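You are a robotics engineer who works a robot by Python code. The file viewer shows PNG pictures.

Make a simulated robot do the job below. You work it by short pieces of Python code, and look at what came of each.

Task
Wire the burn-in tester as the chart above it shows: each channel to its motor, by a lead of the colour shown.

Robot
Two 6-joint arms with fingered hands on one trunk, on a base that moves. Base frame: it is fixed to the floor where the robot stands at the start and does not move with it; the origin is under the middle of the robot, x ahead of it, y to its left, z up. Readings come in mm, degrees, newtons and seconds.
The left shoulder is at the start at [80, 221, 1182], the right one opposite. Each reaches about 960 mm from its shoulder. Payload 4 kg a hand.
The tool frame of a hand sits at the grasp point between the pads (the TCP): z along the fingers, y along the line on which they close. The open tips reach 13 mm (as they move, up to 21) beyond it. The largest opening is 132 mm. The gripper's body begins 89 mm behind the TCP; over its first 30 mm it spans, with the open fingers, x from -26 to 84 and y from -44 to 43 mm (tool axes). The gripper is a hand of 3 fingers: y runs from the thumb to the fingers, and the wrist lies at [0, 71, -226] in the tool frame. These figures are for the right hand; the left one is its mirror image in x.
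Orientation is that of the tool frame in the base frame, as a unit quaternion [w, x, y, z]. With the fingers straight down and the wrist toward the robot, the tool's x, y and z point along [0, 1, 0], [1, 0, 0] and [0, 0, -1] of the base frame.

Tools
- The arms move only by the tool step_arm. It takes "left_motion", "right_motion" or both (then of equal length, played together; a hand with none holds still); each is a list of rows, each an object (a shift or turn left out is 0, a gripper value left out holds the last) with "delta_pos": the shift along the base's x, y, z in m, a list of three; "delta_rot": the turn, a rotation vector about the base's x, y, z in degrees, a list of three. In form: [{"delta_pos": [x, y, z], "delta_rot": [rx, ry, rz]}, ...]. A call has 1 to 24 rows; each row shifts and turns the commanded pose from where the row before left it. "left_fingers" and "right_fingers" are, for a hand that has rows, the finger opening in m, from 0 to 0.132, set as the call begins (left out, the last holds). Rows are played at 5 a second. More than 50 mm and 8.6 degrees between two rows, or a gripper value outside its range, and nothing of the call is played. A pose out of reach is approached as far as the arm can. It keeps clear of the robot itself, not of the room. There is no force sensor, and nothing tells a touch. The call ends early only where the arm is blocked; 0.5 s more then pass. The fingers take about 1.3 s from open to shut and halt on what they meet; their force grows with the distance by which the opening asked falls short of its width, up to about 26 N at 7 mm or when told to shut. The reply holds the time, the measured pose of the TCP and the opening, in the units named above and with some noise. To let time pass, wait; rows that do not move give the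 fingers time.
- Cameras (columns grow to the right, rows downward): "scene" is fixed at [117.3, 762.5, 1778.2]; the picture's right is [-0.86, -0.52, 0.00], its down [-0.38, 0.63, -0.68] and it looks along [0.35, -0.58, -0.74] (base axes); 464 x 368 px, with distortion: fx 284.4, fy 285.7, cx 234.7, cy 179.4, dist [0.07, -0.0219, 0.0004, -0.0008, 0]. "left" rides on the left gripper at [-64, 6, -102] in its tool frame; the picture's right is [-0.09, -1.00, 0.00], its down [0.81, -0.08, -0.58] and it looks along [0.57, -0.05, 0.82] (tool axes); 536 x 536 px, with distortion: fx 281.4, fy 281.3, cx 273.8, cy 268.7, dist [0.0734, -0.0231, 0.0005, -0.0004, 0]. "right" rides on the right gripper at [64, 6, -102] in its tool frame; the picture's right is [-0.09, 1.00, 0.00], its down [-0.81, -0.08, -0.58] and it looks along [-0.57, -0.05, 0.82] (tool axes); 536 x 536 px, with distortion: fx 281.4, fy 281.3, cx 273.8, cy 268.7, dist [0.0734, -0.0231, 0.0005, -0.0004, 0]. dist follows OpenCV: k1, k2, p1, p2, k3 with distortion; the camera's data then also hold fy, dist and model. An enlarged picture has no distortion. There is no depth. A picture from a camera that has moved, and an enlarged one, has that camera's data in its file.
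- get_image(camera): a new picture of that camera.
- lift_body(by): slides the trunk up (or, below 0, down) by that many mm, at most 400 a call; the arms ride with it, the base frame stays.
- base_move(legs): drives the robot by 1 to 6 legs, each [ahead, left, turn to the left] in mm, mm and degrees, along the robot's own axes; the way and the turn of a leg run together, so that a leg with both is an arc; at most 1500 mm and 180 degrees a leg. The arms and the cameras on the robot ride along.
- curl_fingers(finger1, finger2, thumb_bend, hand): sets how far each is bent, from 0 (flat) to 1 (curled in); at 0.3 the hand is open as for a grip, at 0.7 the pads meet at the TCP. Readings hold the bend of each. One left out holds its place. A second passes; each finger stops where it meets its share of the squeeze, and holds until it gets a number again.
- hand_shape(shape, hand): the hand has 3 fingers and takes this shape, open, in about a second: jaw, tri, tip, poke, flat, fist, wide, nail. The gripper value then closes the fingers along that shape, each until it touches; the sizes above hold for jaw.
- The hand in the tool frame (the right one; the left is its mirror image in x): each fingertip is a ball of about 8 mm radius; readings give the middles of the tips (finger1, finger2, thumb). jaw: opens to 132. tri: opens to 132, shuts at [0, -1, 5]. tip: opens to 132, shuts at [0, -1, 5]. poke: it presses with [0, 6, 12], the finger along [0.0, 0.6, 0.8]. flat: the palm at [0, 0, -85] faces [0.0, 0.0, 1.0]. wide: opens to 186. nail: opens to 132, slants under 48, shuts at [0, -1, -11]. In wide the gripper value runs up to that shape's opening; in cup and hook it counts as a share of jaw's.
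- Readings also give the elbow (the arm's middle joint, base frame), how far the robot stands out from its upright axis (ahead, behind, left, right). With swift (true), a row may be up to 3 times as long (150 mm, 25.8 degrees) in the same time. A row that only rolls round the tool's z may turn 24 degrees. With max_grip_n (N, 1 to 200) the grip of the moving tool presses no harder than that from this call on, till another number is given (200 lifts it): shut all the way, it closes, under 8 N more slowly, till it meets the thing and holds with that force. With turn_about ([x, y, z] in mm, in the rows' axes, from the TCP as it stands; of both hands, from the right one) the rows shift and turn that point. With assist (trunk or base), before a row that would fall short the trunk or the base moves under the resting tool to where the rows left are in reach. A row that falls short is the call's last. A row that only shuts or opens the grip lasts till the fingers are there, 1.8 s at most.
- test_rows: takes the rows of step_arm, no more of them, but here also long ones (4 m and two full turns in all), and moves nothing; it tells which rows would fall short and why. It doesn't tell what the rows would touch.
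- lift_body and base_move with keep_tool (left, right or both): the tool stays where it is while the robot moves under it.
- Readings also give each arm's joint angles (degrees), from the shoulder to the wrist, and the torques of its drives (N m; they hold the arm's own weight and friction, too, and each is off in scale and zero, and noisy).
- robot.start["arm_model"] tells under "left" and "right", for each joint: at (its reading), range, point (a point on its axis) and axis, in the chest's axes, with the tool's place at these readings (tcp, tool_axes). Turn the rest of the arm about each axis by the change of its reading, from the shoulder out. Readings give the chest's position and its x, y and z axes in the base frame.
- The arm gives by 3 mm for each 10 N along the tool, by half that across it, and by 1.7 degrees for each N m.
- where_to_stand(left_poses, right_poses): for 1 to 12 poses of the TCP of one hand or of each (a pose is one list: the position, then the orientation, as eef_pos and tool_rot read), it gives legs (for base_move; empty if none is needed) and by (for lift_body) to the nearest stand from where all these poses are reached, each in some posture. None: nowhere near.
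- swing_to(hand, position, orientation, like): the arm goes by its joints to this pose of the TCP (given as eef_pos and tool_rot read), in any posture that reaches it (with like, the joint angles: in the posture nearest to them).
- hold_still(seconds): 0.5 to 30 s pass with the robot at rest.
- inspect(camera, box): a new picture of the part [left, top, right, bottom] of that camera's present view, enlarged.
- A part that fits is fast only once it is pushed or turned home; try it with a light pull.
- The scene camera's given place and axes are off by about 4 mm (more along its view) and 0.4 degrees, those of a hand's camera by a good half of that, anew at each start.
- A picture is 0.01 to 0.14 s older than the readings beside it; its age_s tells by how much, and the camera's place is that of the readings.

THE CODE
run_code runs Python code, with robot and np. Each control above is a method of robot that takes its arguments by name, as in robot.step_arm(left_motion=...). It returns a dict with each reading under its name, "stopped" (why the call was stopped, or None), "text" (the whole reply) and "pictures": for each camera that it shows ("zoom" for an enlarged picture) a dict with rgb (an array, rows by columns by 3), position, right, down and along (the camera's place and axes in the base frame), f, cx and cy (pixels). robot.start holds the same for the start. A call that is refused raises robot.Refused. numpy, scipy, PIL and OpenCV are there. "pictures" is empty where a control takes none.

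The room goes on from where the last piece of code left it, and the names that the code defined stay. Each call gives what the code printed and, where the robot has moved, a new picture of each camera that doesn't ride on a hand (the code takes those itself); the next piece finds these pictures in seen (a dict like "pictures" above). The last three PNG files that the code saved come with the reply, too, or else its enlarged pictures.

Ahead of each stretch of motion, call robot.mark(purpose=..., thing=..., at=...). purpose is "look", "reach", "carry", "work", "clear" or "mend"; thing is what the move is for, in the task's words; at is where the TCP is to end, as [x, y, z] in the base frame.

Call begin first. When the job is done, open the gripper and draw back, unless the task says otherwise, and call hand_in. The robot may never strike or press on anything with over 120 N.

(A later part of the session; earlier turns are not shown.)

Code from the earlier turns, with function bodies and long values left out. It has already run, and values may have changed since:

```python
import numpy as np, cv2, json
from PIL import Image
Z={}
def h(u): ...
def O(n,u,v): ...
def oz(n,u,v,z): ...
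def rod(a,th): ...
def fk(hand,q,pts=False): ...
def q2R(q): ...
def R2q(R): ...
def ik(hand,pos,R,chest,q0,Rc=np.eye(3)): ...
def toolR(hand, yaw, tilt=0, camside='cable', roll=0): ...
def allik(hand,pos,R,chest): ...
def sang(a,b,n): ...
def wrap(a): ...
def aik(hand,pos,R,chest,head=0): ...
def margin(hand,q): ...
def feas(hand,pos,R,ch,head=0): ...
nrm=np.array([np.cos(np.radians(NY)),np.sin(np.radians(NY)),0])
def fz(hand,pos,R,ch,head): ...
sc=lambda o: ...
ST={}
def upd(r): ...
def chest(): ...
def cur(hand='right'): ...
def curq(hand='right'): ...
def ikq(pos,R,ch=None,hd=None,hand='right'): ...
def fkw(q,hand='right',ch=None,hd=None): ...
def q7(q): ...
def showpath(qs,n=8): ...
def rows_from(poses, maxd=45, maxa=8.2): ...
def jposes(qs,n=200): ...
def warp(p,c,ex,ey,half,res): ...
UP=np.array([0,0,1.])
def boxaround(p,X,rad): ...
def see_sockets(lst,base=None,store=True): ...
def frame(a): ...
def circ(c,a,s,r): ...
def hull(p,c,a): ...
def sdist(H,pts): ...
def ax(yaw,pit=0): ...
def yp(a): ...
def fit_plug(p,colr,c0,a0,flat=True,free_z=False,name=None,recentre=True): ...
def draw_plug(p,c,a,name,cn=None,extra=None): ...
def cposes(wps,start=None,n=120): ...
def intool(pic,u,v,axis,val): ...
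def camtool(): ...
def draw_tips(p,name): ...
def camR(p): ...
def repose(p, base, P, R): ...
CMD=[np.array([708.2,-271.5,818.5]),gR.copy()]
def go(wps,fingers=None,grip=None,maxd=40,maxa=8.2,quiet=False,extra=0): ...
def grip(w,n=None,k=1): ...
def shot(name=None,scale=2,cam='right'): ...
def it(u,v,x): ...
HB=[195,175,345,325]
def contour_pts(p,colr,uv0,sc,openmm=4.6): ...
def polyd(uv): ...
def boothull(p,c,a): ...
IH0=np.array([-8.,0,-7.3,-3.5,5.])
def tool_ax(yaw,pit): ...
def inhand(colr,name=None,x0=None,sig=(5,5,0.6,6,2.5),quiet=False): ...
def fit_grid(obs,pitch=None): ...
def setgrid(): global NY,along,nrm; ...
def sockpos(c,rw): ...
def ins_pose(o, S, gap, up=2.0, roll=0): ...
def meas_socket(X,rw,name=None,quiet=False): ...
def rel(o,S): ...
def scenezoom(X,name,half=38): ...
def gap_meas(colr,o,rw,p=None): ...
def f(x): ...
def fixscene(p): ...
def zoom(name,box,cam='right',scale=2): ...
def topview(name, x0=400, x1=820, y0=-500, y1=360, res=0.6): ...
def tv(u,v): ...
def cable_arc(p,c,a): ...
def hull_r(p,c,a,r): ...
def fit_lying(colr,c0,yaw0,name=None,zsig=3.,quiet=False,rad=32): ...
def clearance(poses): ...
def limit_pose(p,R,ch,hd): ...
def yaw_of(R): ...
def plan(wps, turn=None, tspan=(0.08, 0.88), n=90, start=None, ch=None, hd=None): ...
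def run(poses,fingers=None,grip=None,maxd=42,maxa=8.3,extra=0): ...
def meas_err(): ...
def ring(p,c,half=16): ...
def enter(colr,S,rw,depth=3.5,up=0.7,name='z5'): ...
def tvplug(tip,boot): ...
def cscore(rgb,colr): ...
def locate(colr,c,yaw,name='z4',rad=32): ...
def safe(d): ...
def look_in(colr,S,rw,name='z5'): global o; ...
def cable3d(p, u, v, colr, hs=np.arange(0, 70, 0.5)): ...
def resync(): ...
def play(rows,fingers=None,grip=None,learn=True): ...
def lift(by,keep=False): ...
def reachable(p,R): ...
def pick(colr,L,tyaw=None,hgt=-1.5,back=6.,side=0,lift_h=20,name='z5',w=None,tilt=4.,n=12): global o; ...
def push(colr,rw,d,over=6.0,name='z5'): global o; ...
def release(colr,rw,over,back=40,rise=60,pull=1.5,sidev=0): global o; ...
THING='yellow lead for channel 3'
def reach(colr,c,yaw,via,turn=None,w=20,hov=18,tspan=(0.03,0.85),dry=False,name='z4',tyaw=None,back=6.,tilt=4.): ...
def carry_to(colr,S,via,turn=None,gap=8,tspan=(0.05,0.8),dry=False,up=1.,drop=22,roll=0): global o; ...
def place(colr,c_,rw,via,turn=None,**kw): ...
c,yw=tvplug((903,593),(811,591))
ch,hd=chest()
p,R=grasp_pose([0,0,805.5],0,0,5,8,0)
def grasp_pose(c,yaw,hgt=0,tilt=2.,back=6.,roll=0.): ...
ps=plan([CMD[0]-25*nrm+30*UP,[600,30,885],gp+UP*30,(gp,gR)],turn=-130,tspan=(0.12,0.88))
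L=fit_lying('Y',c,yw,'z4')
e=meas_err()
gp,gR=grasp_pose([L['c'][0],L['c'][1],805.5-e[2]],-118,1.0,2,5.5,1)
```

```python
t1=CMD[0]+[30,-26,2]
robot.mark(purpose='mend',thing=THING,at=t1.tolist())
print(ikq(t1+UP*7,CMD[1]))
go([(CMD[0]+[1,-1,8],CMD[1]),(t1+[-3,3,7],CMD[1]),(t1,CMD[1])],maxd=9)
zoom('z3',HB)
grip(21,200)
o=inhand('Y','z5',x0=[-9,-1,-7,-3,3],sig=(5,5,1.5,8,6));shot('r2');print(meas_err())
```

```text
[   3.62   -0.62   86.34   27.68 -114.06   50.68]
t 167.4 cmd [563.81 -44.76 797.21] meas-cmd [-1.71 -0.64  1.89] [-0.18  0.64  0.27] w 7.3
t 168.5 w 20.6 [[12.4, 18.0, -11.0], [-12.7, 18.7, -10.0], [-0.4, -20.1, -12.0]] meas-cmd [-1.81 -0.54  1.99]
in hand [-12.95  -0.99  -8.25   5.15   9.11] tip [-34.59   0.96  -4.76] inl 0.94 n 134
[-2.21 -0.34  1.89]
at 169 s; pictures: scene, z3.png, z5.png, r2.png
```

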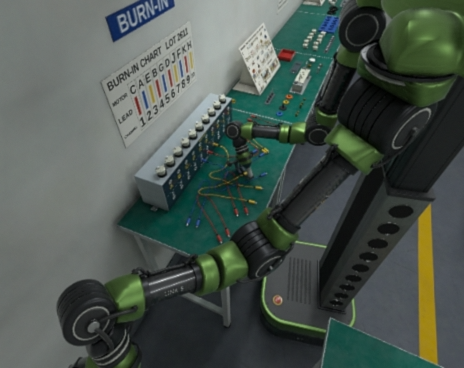

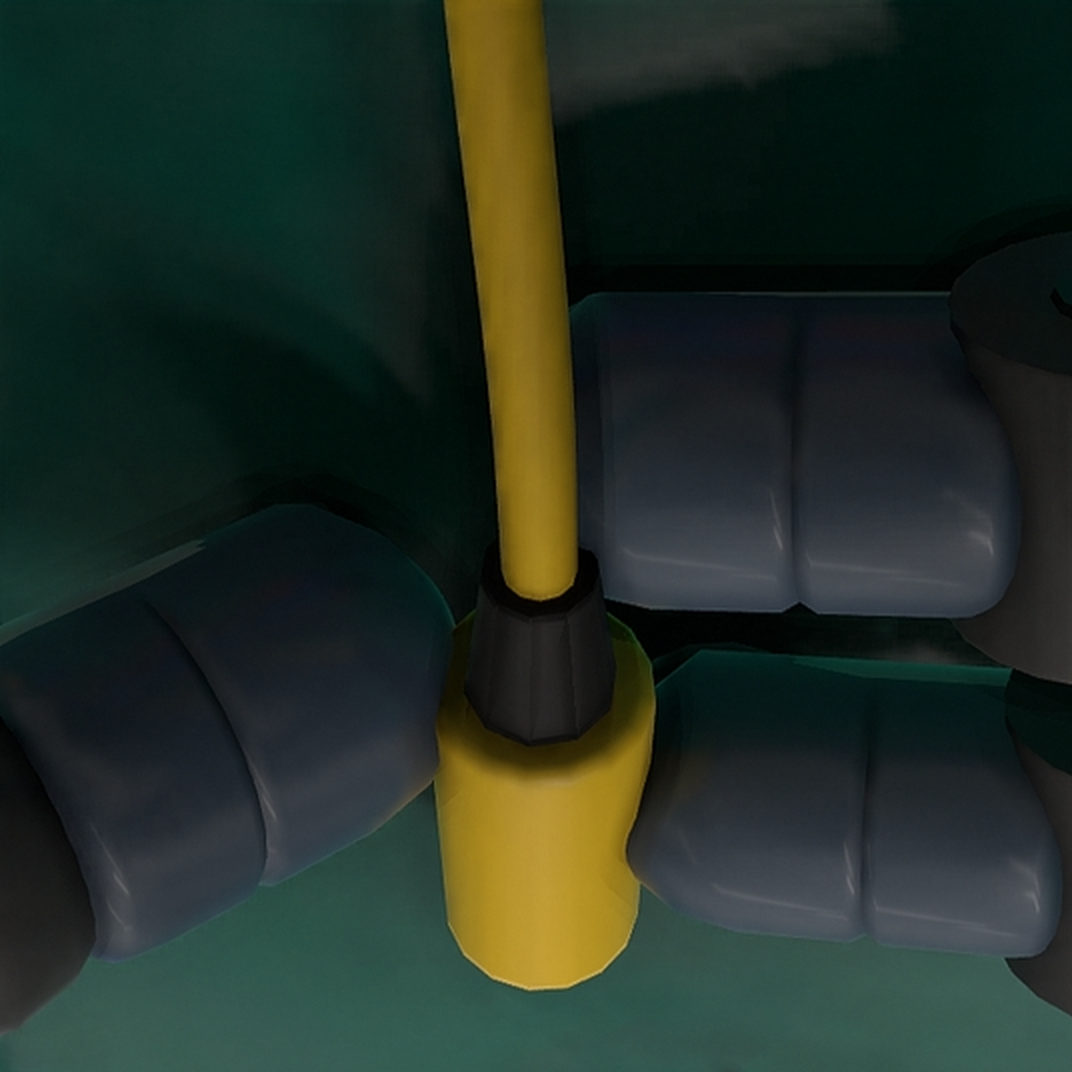

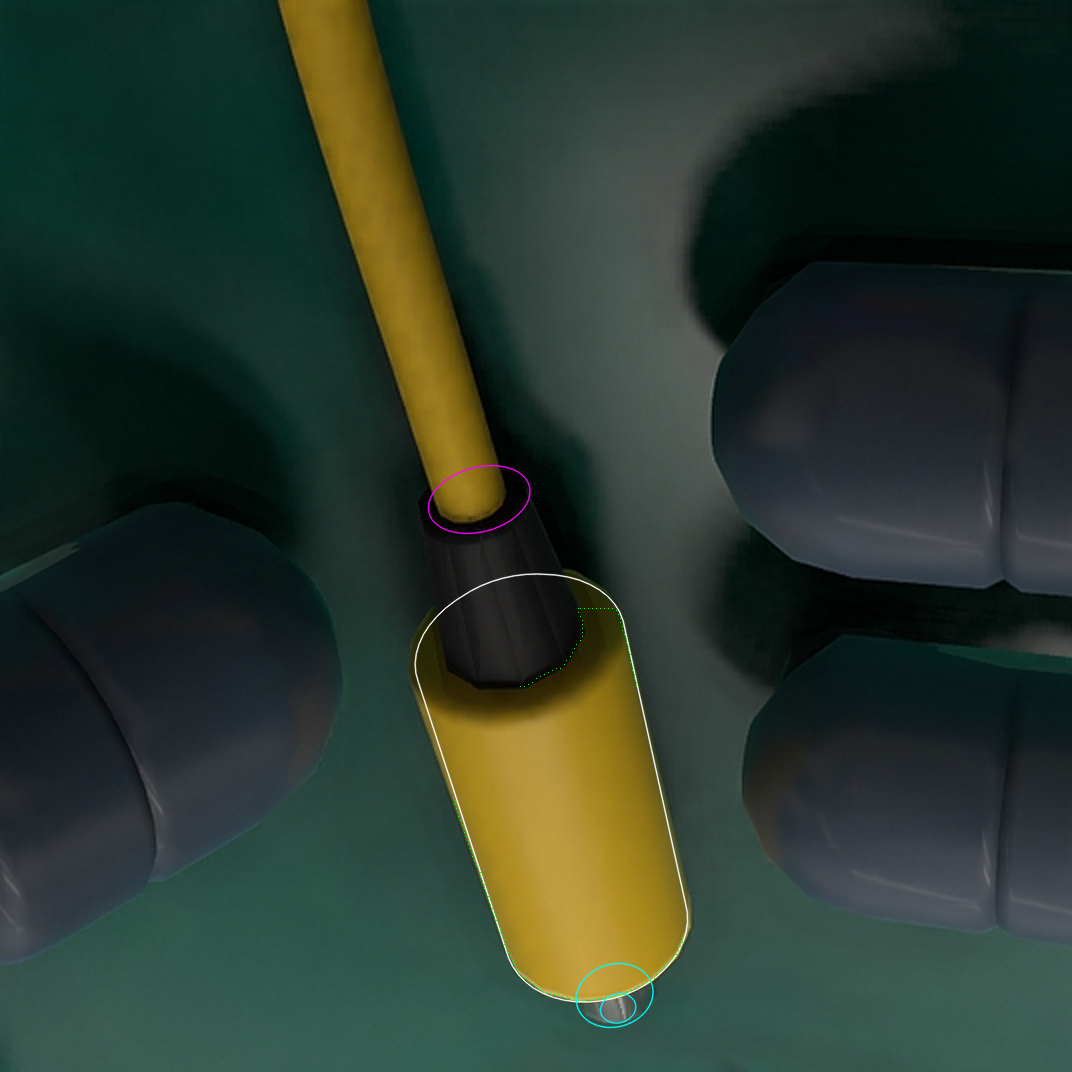

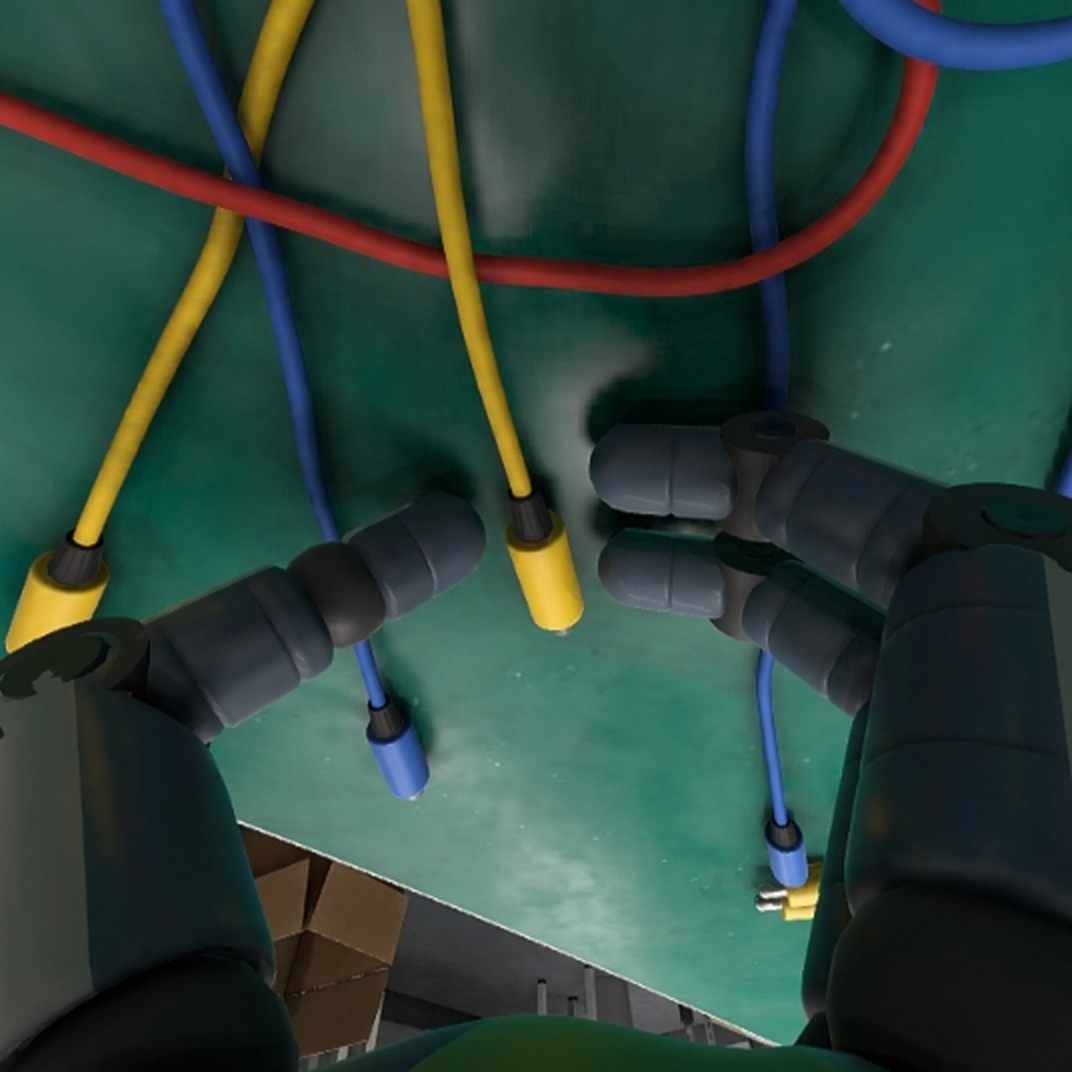

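```python
t1=CMD[0]+CMD[1]@np.array([-6.6,0,0]);t1[2]=CMD[0][2]-1.6
robot.mark(purpose='mend',thing=THING,at=t1.tolist())
print(ikq(t1,CMD[1]))
go([(t1+UP*1.2,CMD[1]),(t1,CMD[1])],maxd=4);print(CMD[0][2]+meas_err()[2],ST['right_joint torques'])
grip(0,6)
o=inhand('Y','z3',x0=[-6.5,-1,-8.5,-3,8],sig=(5,5,0.8,8,4))
R1=toolR('right',-118,2,roll=5)
go([(CMD[0]+UP*5,CMD[1]),(CMD[0]+UP*16,R1)],maxd=6);print(ST['right_fingertips'])
o=inhand('Y','z4',x0=o['x'])
upd(robot.hold_still(seconds=4));print(ST['right_gripper_width'],ST['right_fingertips'])
o=inhand('Y','z5',x0=o['x'])
```

```text
[   4.33   -1.14   85.44   27.06 -113.14   49.29]
t 169.3 cmd [560.71 -50.59 795.61] meas-cmd [-1.61 -0.51  3.69] [-0.12  0.54  0.17] w 20.6
798.5331639054592 [1.5, 5.97, -0.78, 5.24, -0.29, -0.27, -0.16]
t 170.5 w 7.9 [[11.7, 9.7, -10.8], [-12.4, 11.1, -10.5], [-0.7, -12.7, -13.8]] meas-cmd [-2.11  0.09  2.09]
in hand [-7.92 -1.08 -8.83 -5.46  6.94] tip [-29.66  -3.15  -6.17] inl 0.91 n 107
t 172.1 cmd [560.71 -50.59 811.61] meas-cmd [-1.51  0.19  0.79] [-0.12  0.27  0.14] w 7.3
[[11.7, 9.7, -10.8], [-12.4, 11.1, -10.5], [-0.7, -12.7, -13.8]]
in hand [-7.43 -1.03 -8.89 -4.54  8.18] tip [-29.14  -2.75  -5.76] inl 0.99 n 115
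7.3 [[11.7, 9.7, -10.8], [-12.4, 11.1, -10.5], [-0.7, -12.7, -13.8]]
in hand [-7.33 -1.05 -9.03 -4.47  8.34] tip [-29.03  -2.74  -5.84] inl 1.00 n 116
at 176 s; pictures: scene, z3.png, z4.png, z5.png
```

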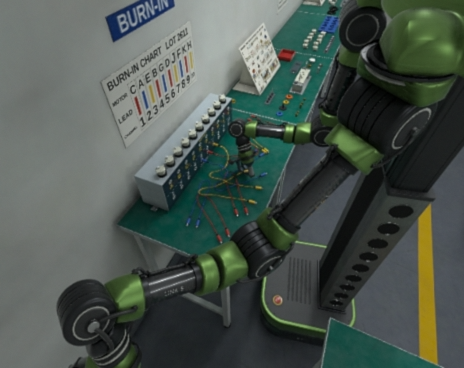

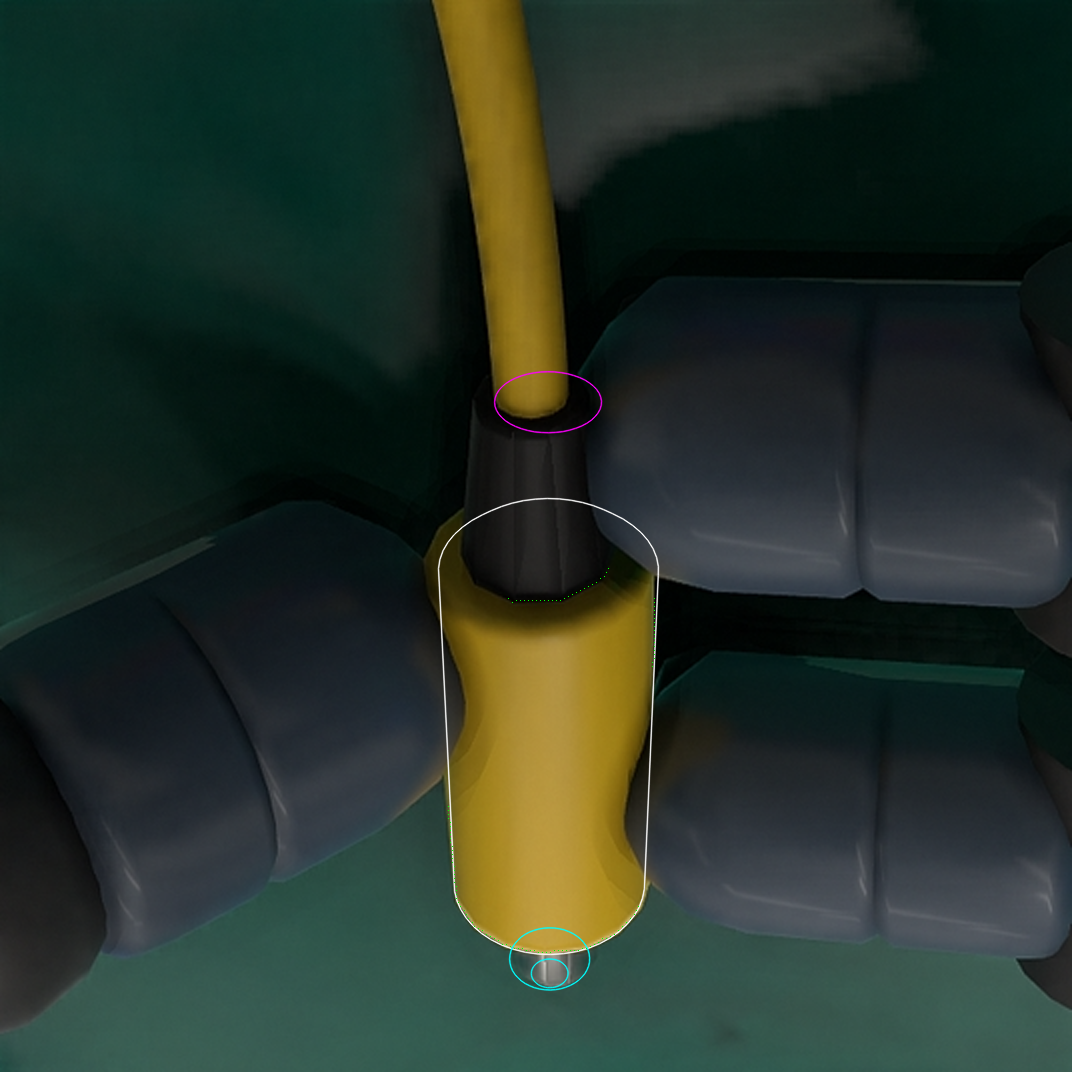

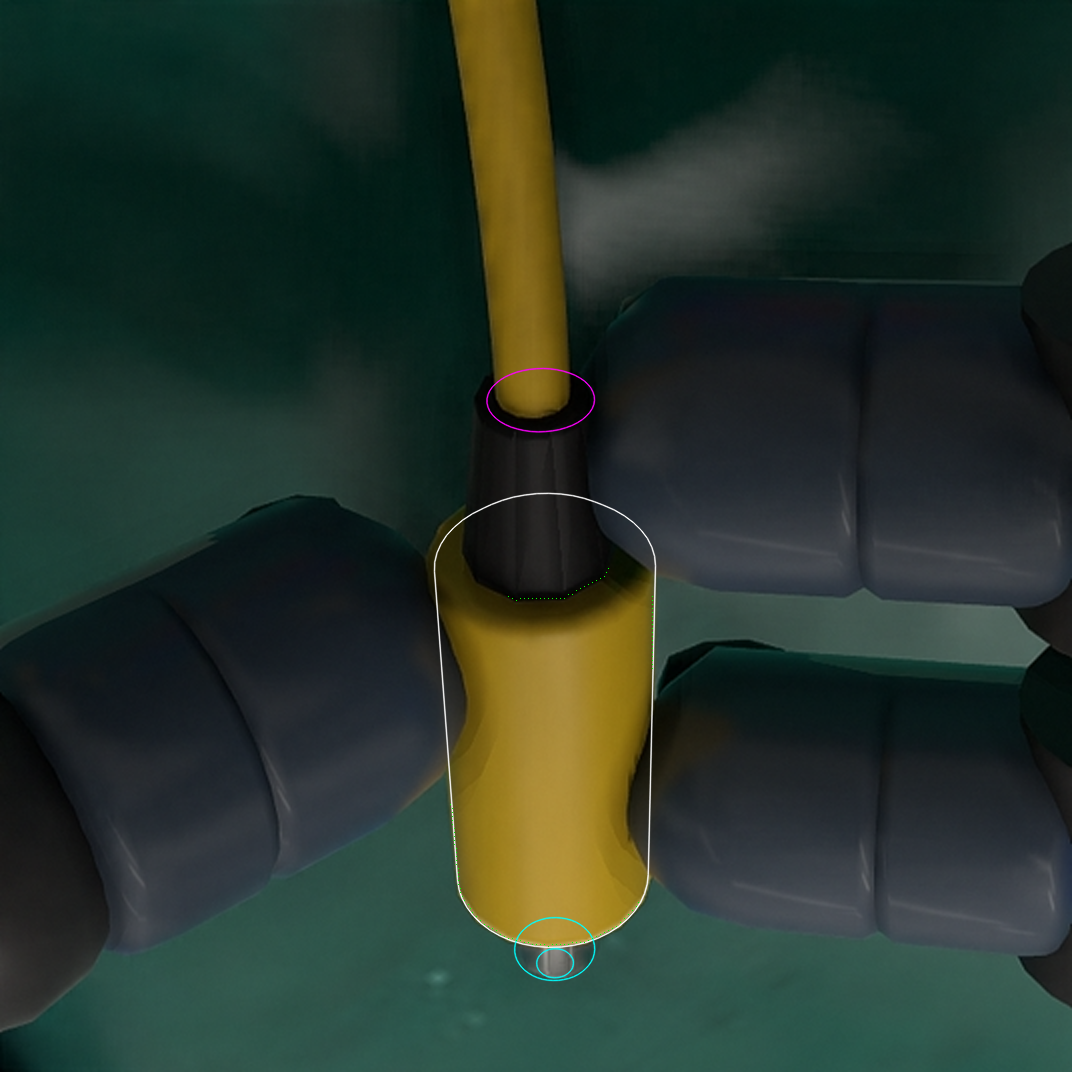

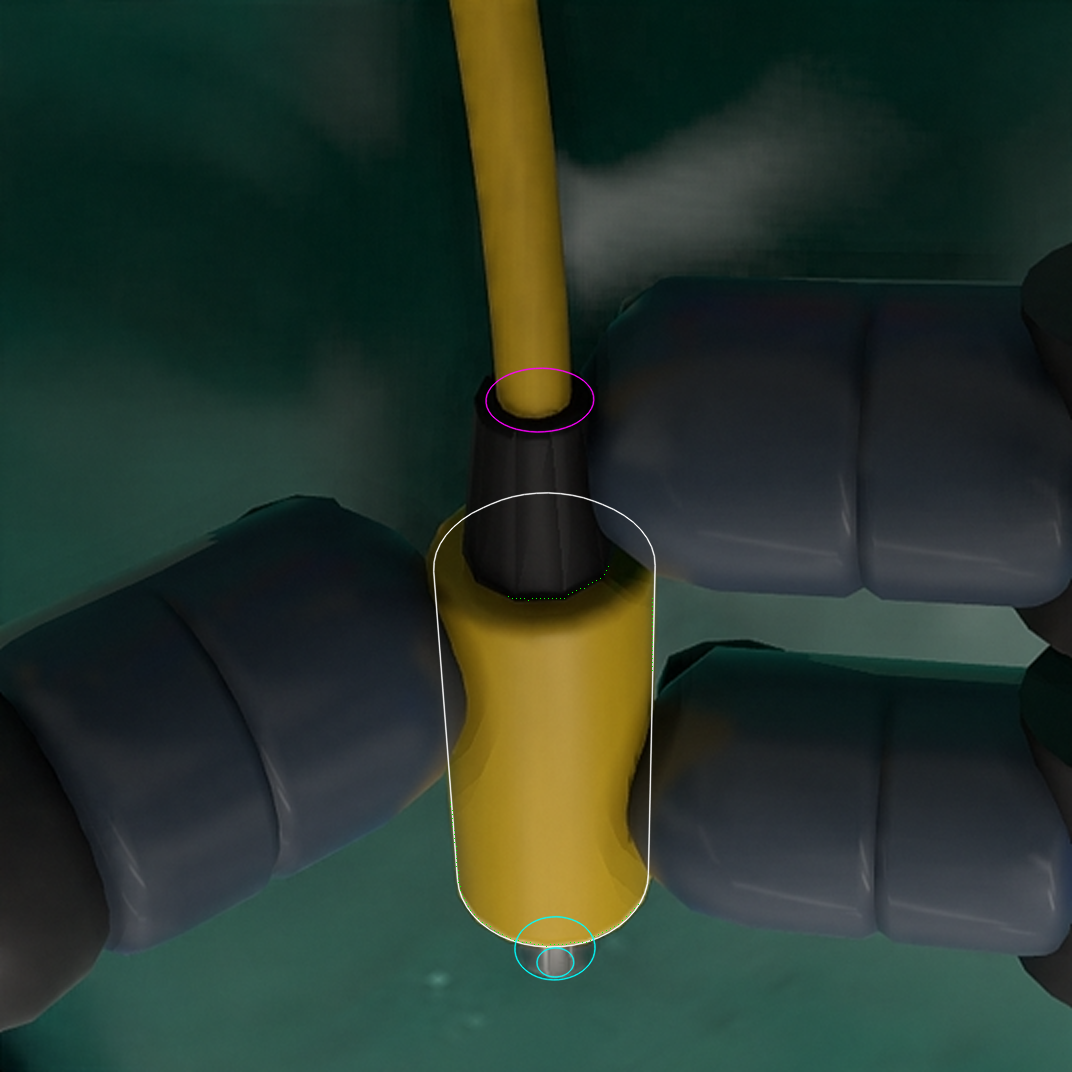

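```python
_inhand=inhand;Z0=[-8.3]
def inhand(colr,name=None,x0=None,sig=(5,5,0.5,6,2.5),quiet=False):
    x0=np.array(IH0 if x0 is None else x0,float);x0[2]=Z0[0]
    return _inhand(colr,name,x0,sig,quiet)
def carry_to(colr,S,via,turn=None,gap=8,tspan=(0.05,0.8),dry=False,up=1.5,drop=22,roll=0,parts=None):
    global o
    o=inhand(colr,x0=o['x'])
    pp,pR=ins_pose(o,S,gap,up=up,roll=roll)
    assert reachable(pp+nrm*(gap+16),pR),'socket out of reach'
    ps=plan(list(via)+[pp-22*nrm+UP*drop,(pp-9*nrm,pR)],turn=turn,tspan=tspan)
    assert ps is not None
    if dry: return ps
    robot.mark(purpose='carry',thing=THING,at=pp.tolist())
    rows=rows_from([tuple(CMD)]+ps,32,8.3)+[{'delta_pos':(nrm*d/1000).tolist()} for d in (5.5,3.5,0)]
    k=parts or int(np.ceil(len(rows)/24));cuts=np.linspace(0,len(rows),k+1).astype(int)
    for i,(a,b) in enumerate(zip(cuts[:-1],cuts[1:])):
        r=play(rows[a:b])
        if b<len(rows):
            o2=inhand(colr,x0=o['x']);shot('m%d'%i,1)
            if o2 is None or o2['inl']<0.4: shot('r2');raise RuntimeError('lost on the way')
    print('t %.1f rows %d'%(r['time'],len(rows)),CMD[0],'err',meas_err(),'w',ST['right_gripper_width'],curq().round(0),ST['right_joint torques'])
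    return r
Q6=-110.
d=place('Y',3,0,[[565,-45,850],[610,30,880]],turn=130,parts=3)
Image.fromarray(np.hstack([Z['m0']['rgb'],Z['m1']['rgb'],shot()['rgb']])).save('m.png')
```

```text
in hand [-7.83 -1.08 -8.42 -4.65  7.87] tip [-29.55  -2.85  -5.41] inl 0.98 n 114
plan: turn 130, margin 5 jump 3, most lean 30, end off 0.0, clearance 17, lowest 812 [-23.  25.  56. -38. -96. -54.]
in hand [-7.84 -1.1  -8.45 -4.65  7.55] tip [-29.57  -2.87  -5.56] inl 0.99 n 117
in hand [-7.69 -1.17 -8.38 -4.59  9.34] tip [-29.33  -2.91  -4.8 ] inl 0.99 n 116
t 183.2 rows 23 [713.44 120.56 831.23] err [-1.08 -0.23  1.06] w 7.3 [-22.  25.  56. -39. -95. -55.] [-0.52, 16.17, -0.04, 7.16, -0.53, -0.3, -0.18]
in hand [-7.48 -1.05 -8.25 -4.02 10.68] tip [-29.04  -2.57  -4.17] inl 0.96 n 109
socket moved fwd -0.91 along -1.29 up -0.47  r 9.188 n 496  on plane: along -1.30 up -1.13
tip rel socket: fwd -7.41 along 1.04 up -0.84 axis yaw/pitch 8.3 -1.3
t 184.3 cmd [724.4  123.43 831.09] meas-cmd [-2.   -0.53  1.71] [-0.41 -0.41  0.4 ] w 7.3
[0.95, 18.14, -0.43, 6.86, -0.42, -0.05, -0.11]
in hand [-7.3  -1.01 -8.36 -3.79 11.13] tip [-28.84  -2.43  -4.11] inl 0.96 n 110
socket moved fwd 0.92 along 0.51 up -0.95  r 9.036 n 369  on plane: along 0.49 up -0.26
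tip rel socket: fwd 2.38 along -0.63 up 0.85 axis yaw/pitch 7.8 0.3
at 184 s; pictures: scene, z4.png, z3.png, m.png
```

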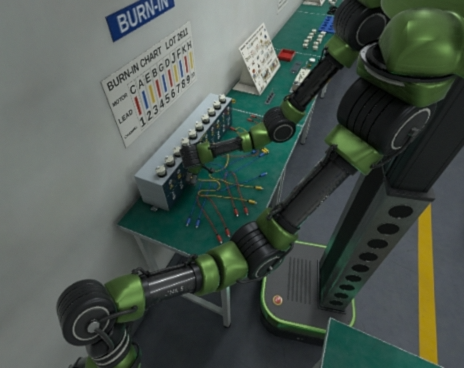

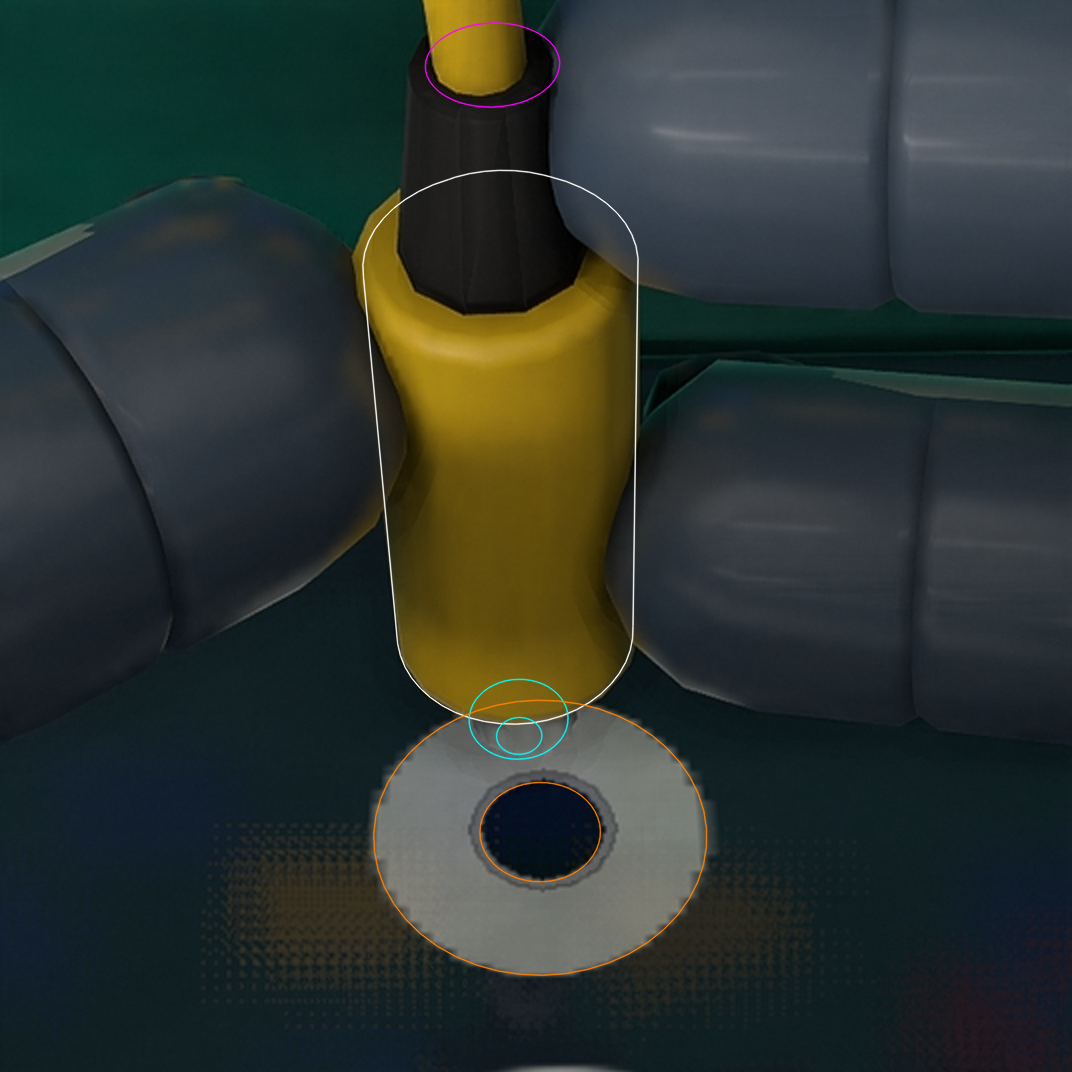

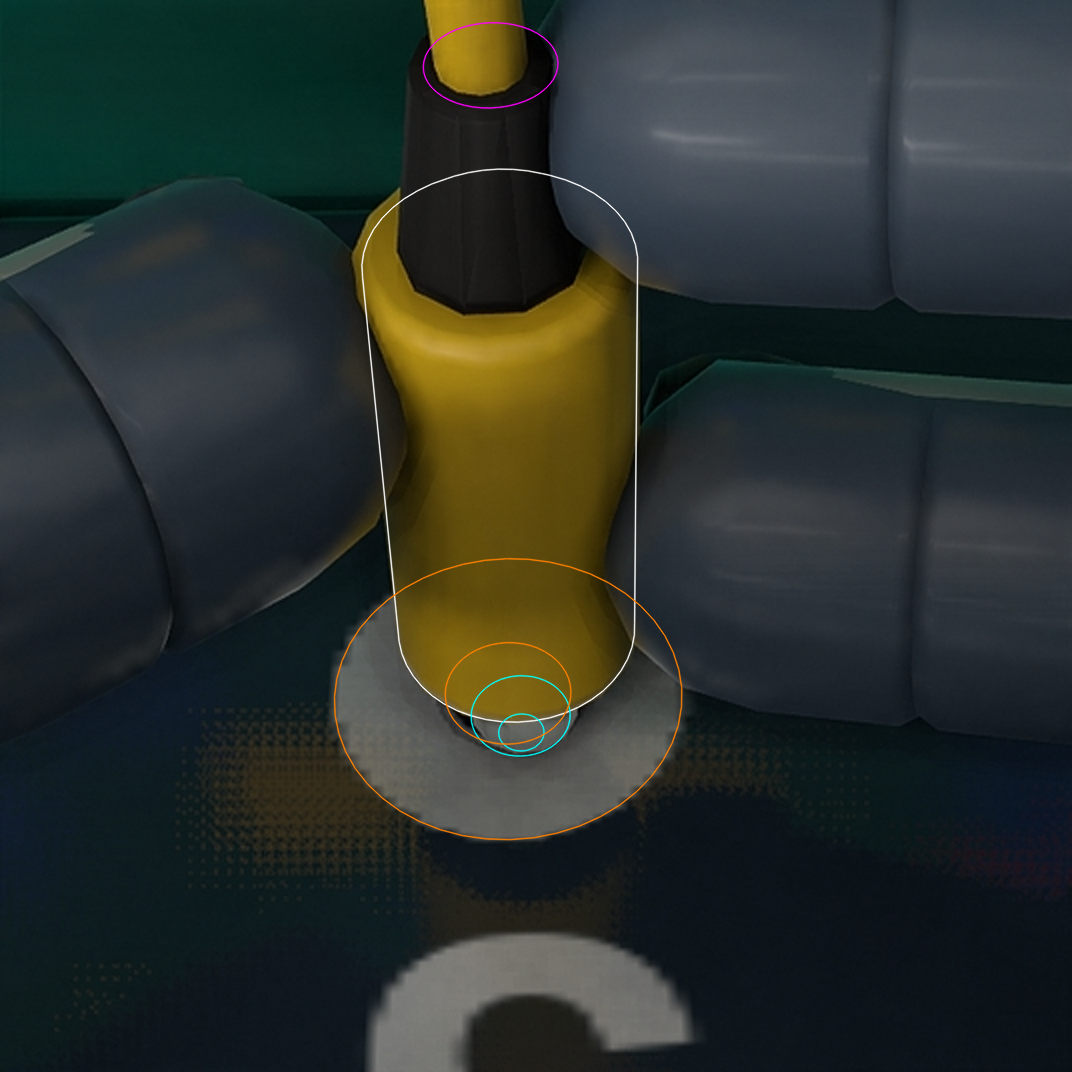

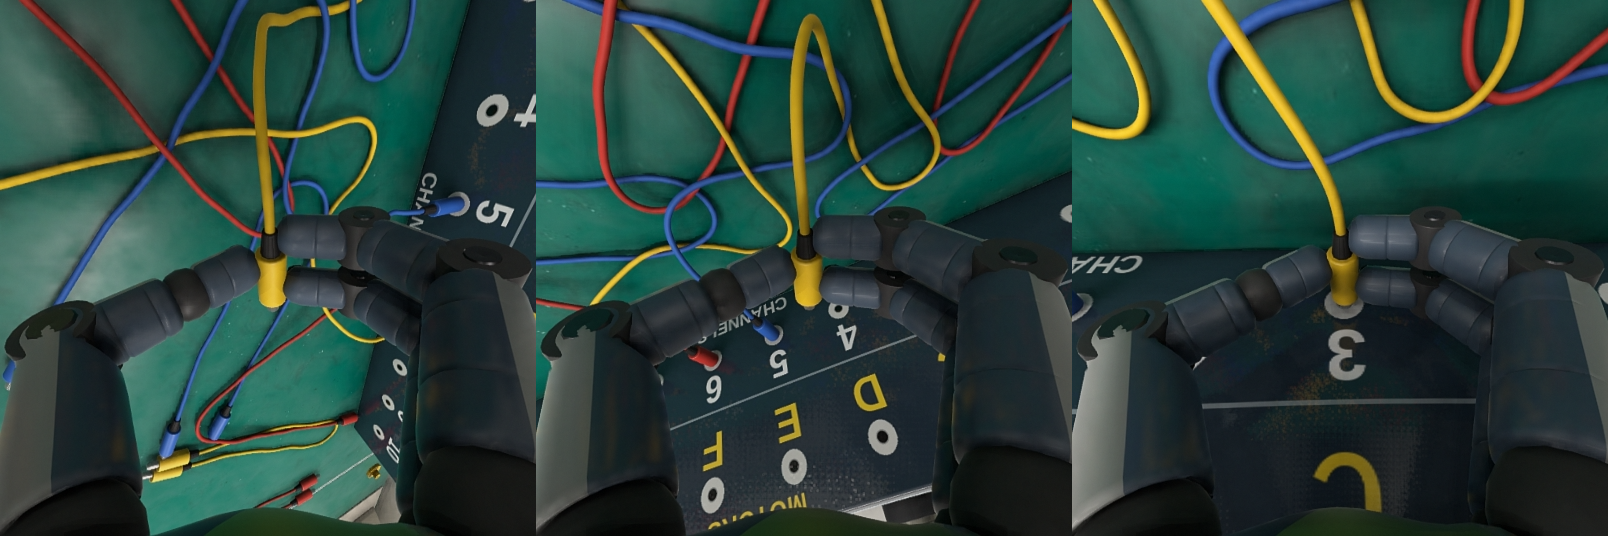

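```python
g,over=push('Y',0,d)
if g<1.0:
    release('Y',0,over);shot('r2');topview('top',res=0.55)
```

```text
t 186.2 give 5.0 [2.98, 22.57, -0.17, 10.1, -2.07, 1.02, 0.61] w 6.9
in hand [-6.85 -0.37 -8.27 -5.46 13.81] tip [-28.12  -2.4   -3.02] inl 0.69 n 92
gap barrel to panel -0.40 mm (edge 0.10, contrast 4.53)
pull [-0.87, 15.06, -0.2, 5.92, -0.1, -0.68, -0.39]
gap barrel to panel -0.40 mm (edge 0.20, contrast 5.13)
t 189.3 cmd [690.64 118.6  890.67] meas-cmd [-2.24 -1.7   1.33] [-0.29 -0.39  0.3 ] w 20.6
at 189 s; pictures: scene, z5.png, r2.png, top.png
```

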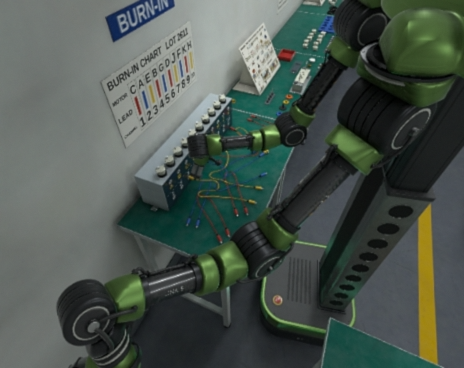

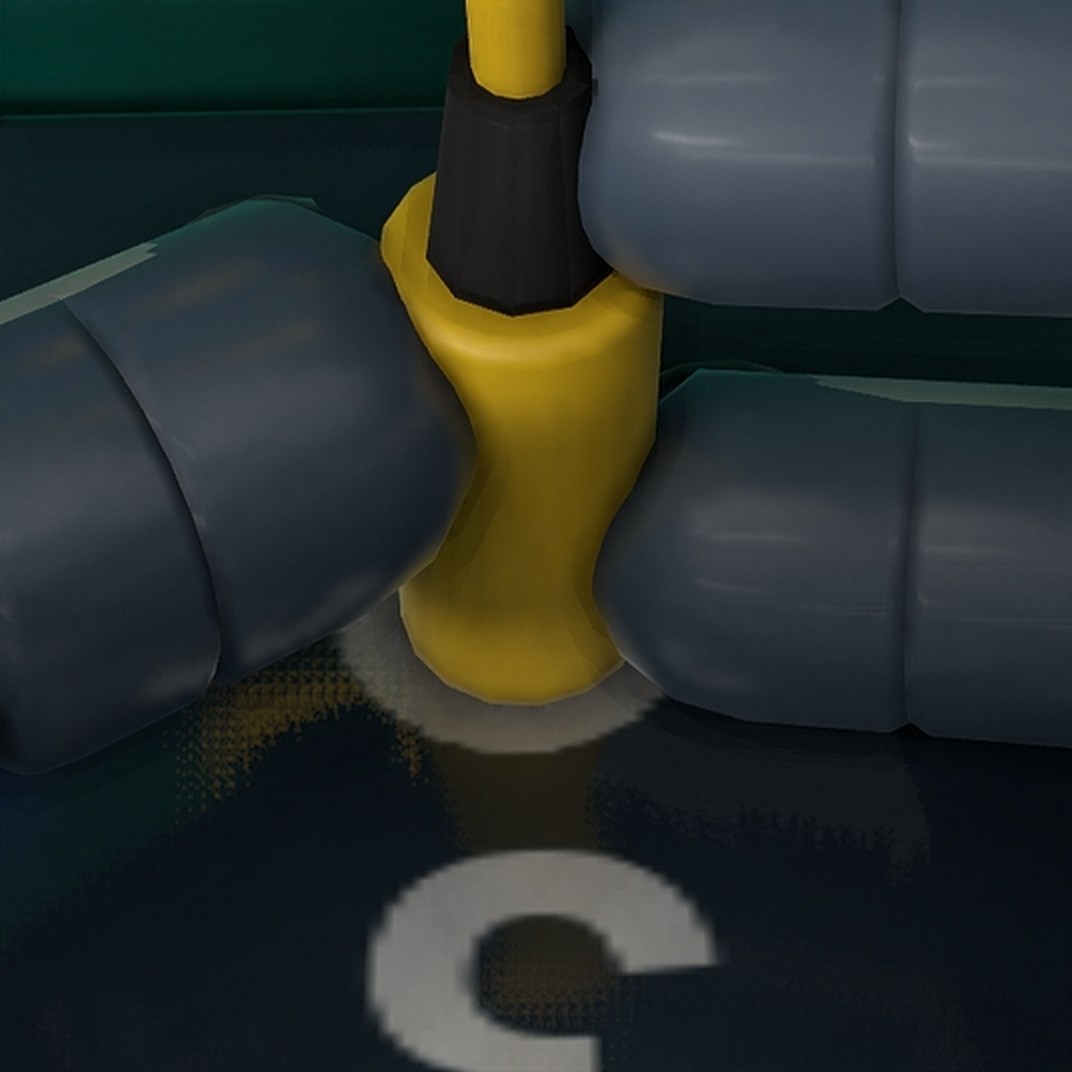

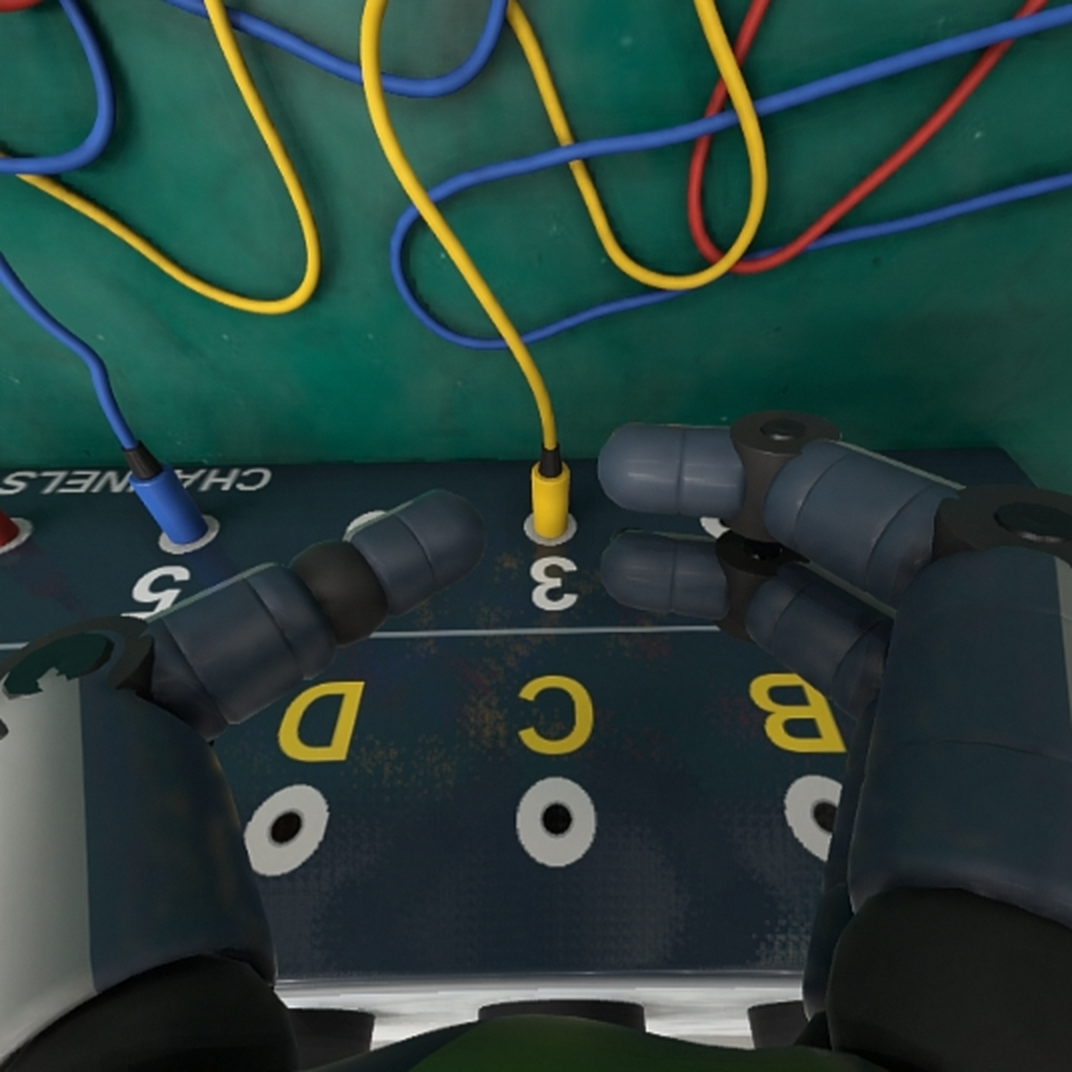

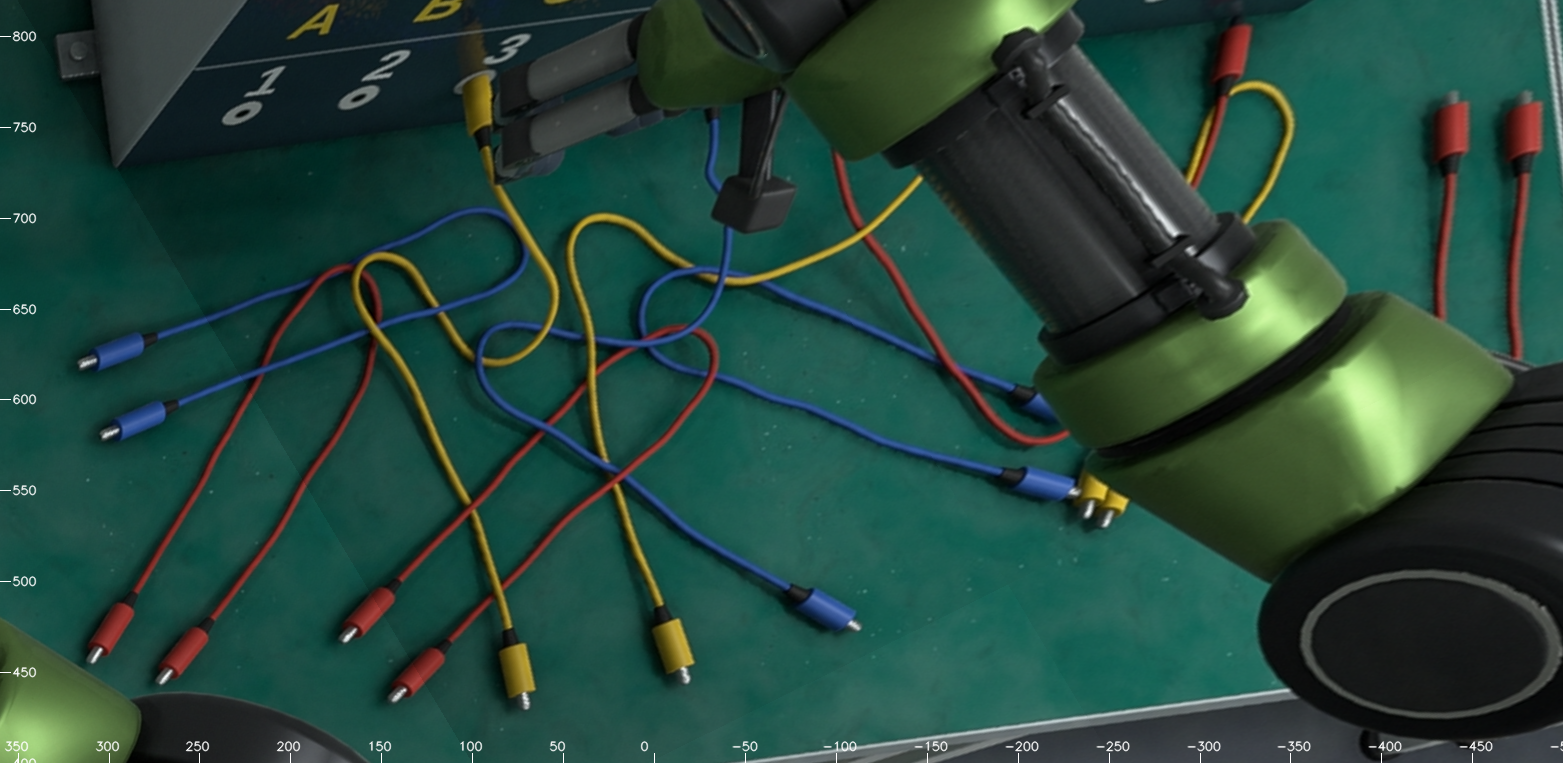

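```python
import inspect as _i
topview('top',res=0.55)
```

```text
at 189 s; pictures: top.png
```

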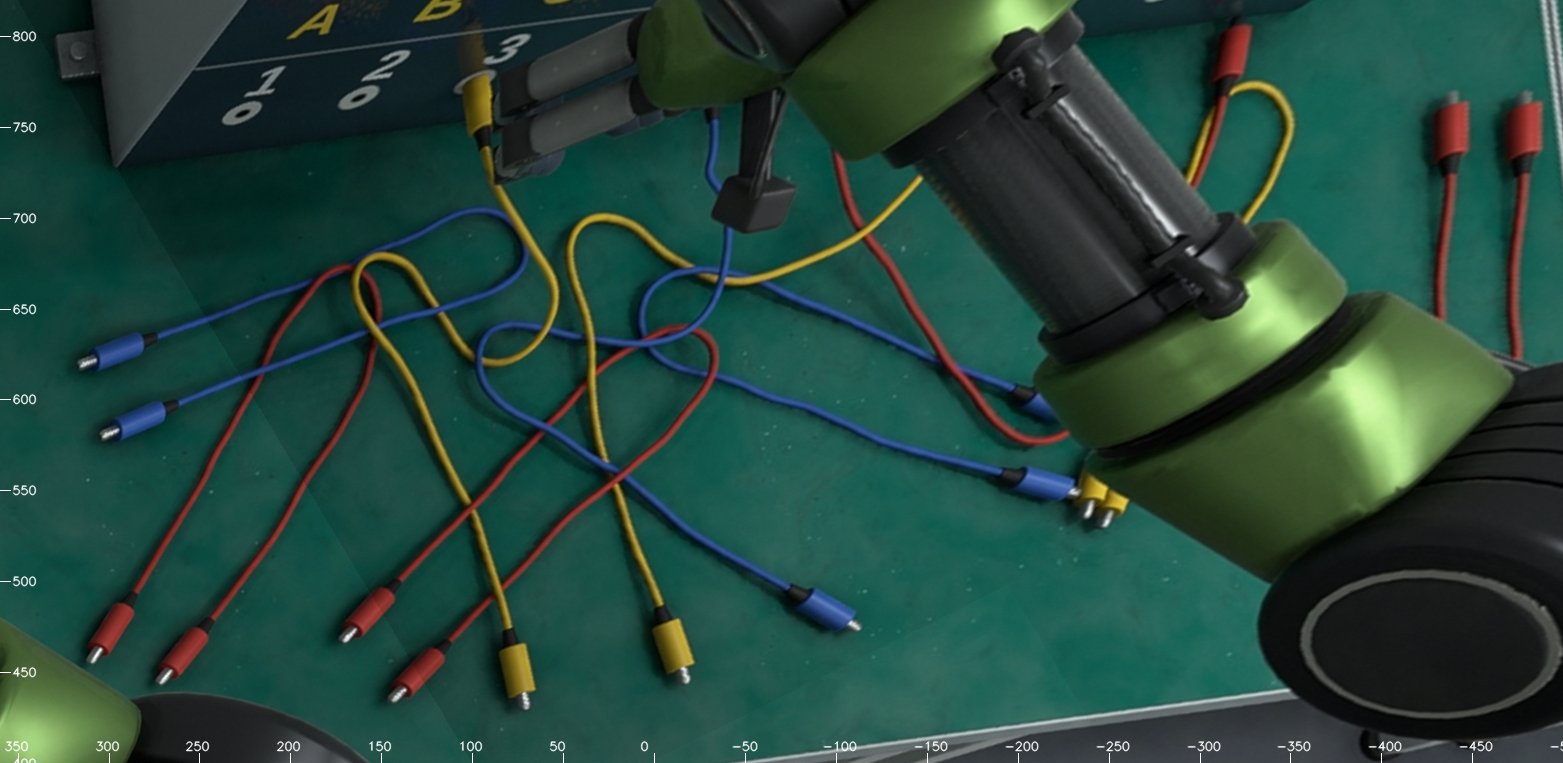

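```python
reach.__defaults__=(None,20,18,(0.03,0.85),False,'z4',None,6.,2.)
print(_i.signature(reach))
pick.__defaults__=(None,-0.7,6.,0,20,'z5',None,2.,6)
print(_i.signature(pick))
c,yaw=tvplug((343,640),(400,583));print(c,yaw)
c2,yaw2=tvplug((391,699),(447,643));print(c2,yaw2)
THING='red lead, plug for channel 4'
ps=reach('R',c,yaw,[[600,140,900]],turn=120,w=17,dry=True)
```

```text
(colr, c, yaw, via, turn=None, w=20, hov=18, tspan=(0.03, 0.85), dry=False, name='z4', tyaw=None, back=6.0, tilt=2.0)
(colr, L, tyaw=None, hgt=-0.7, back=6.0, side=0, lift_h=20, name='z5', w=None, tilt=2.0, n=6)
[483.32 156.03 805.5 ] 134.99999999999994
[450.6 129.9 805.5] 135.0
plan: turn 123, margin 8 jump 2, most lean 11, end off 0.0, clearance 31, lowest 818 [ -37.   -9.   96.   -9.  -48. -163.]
at 189 s; pictures: none, as the robot has not moved
```

```python
L=reach('R',c,yaw,[[600,140,900]],turn=120,w=17);shot('r2')
```

```text
plan: turn 123, margin 8 jump 2, most lean 11, end off 0.0, clearance 31, lowest 818 [ -37.   -9.   96.   -9.  -48. -163.]
t 193.1 rows 16 cmd [487.15 151.78 815.21] meas-cmd [-2.55  0.62  0.49] [0.33 0.09 0.44] w 16.7 [ -38.   -9.   97.   -8.  -48. -163.]
lying [484.41 158.02 805.24] yaw 137.0 dr 0.10 inl 0.93 n 246 in tool [-5.99 -2.48 10.18]
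[-2.13  1.19  0.33]
at 193 s; pictures: scene, z4.png, r2.png
```

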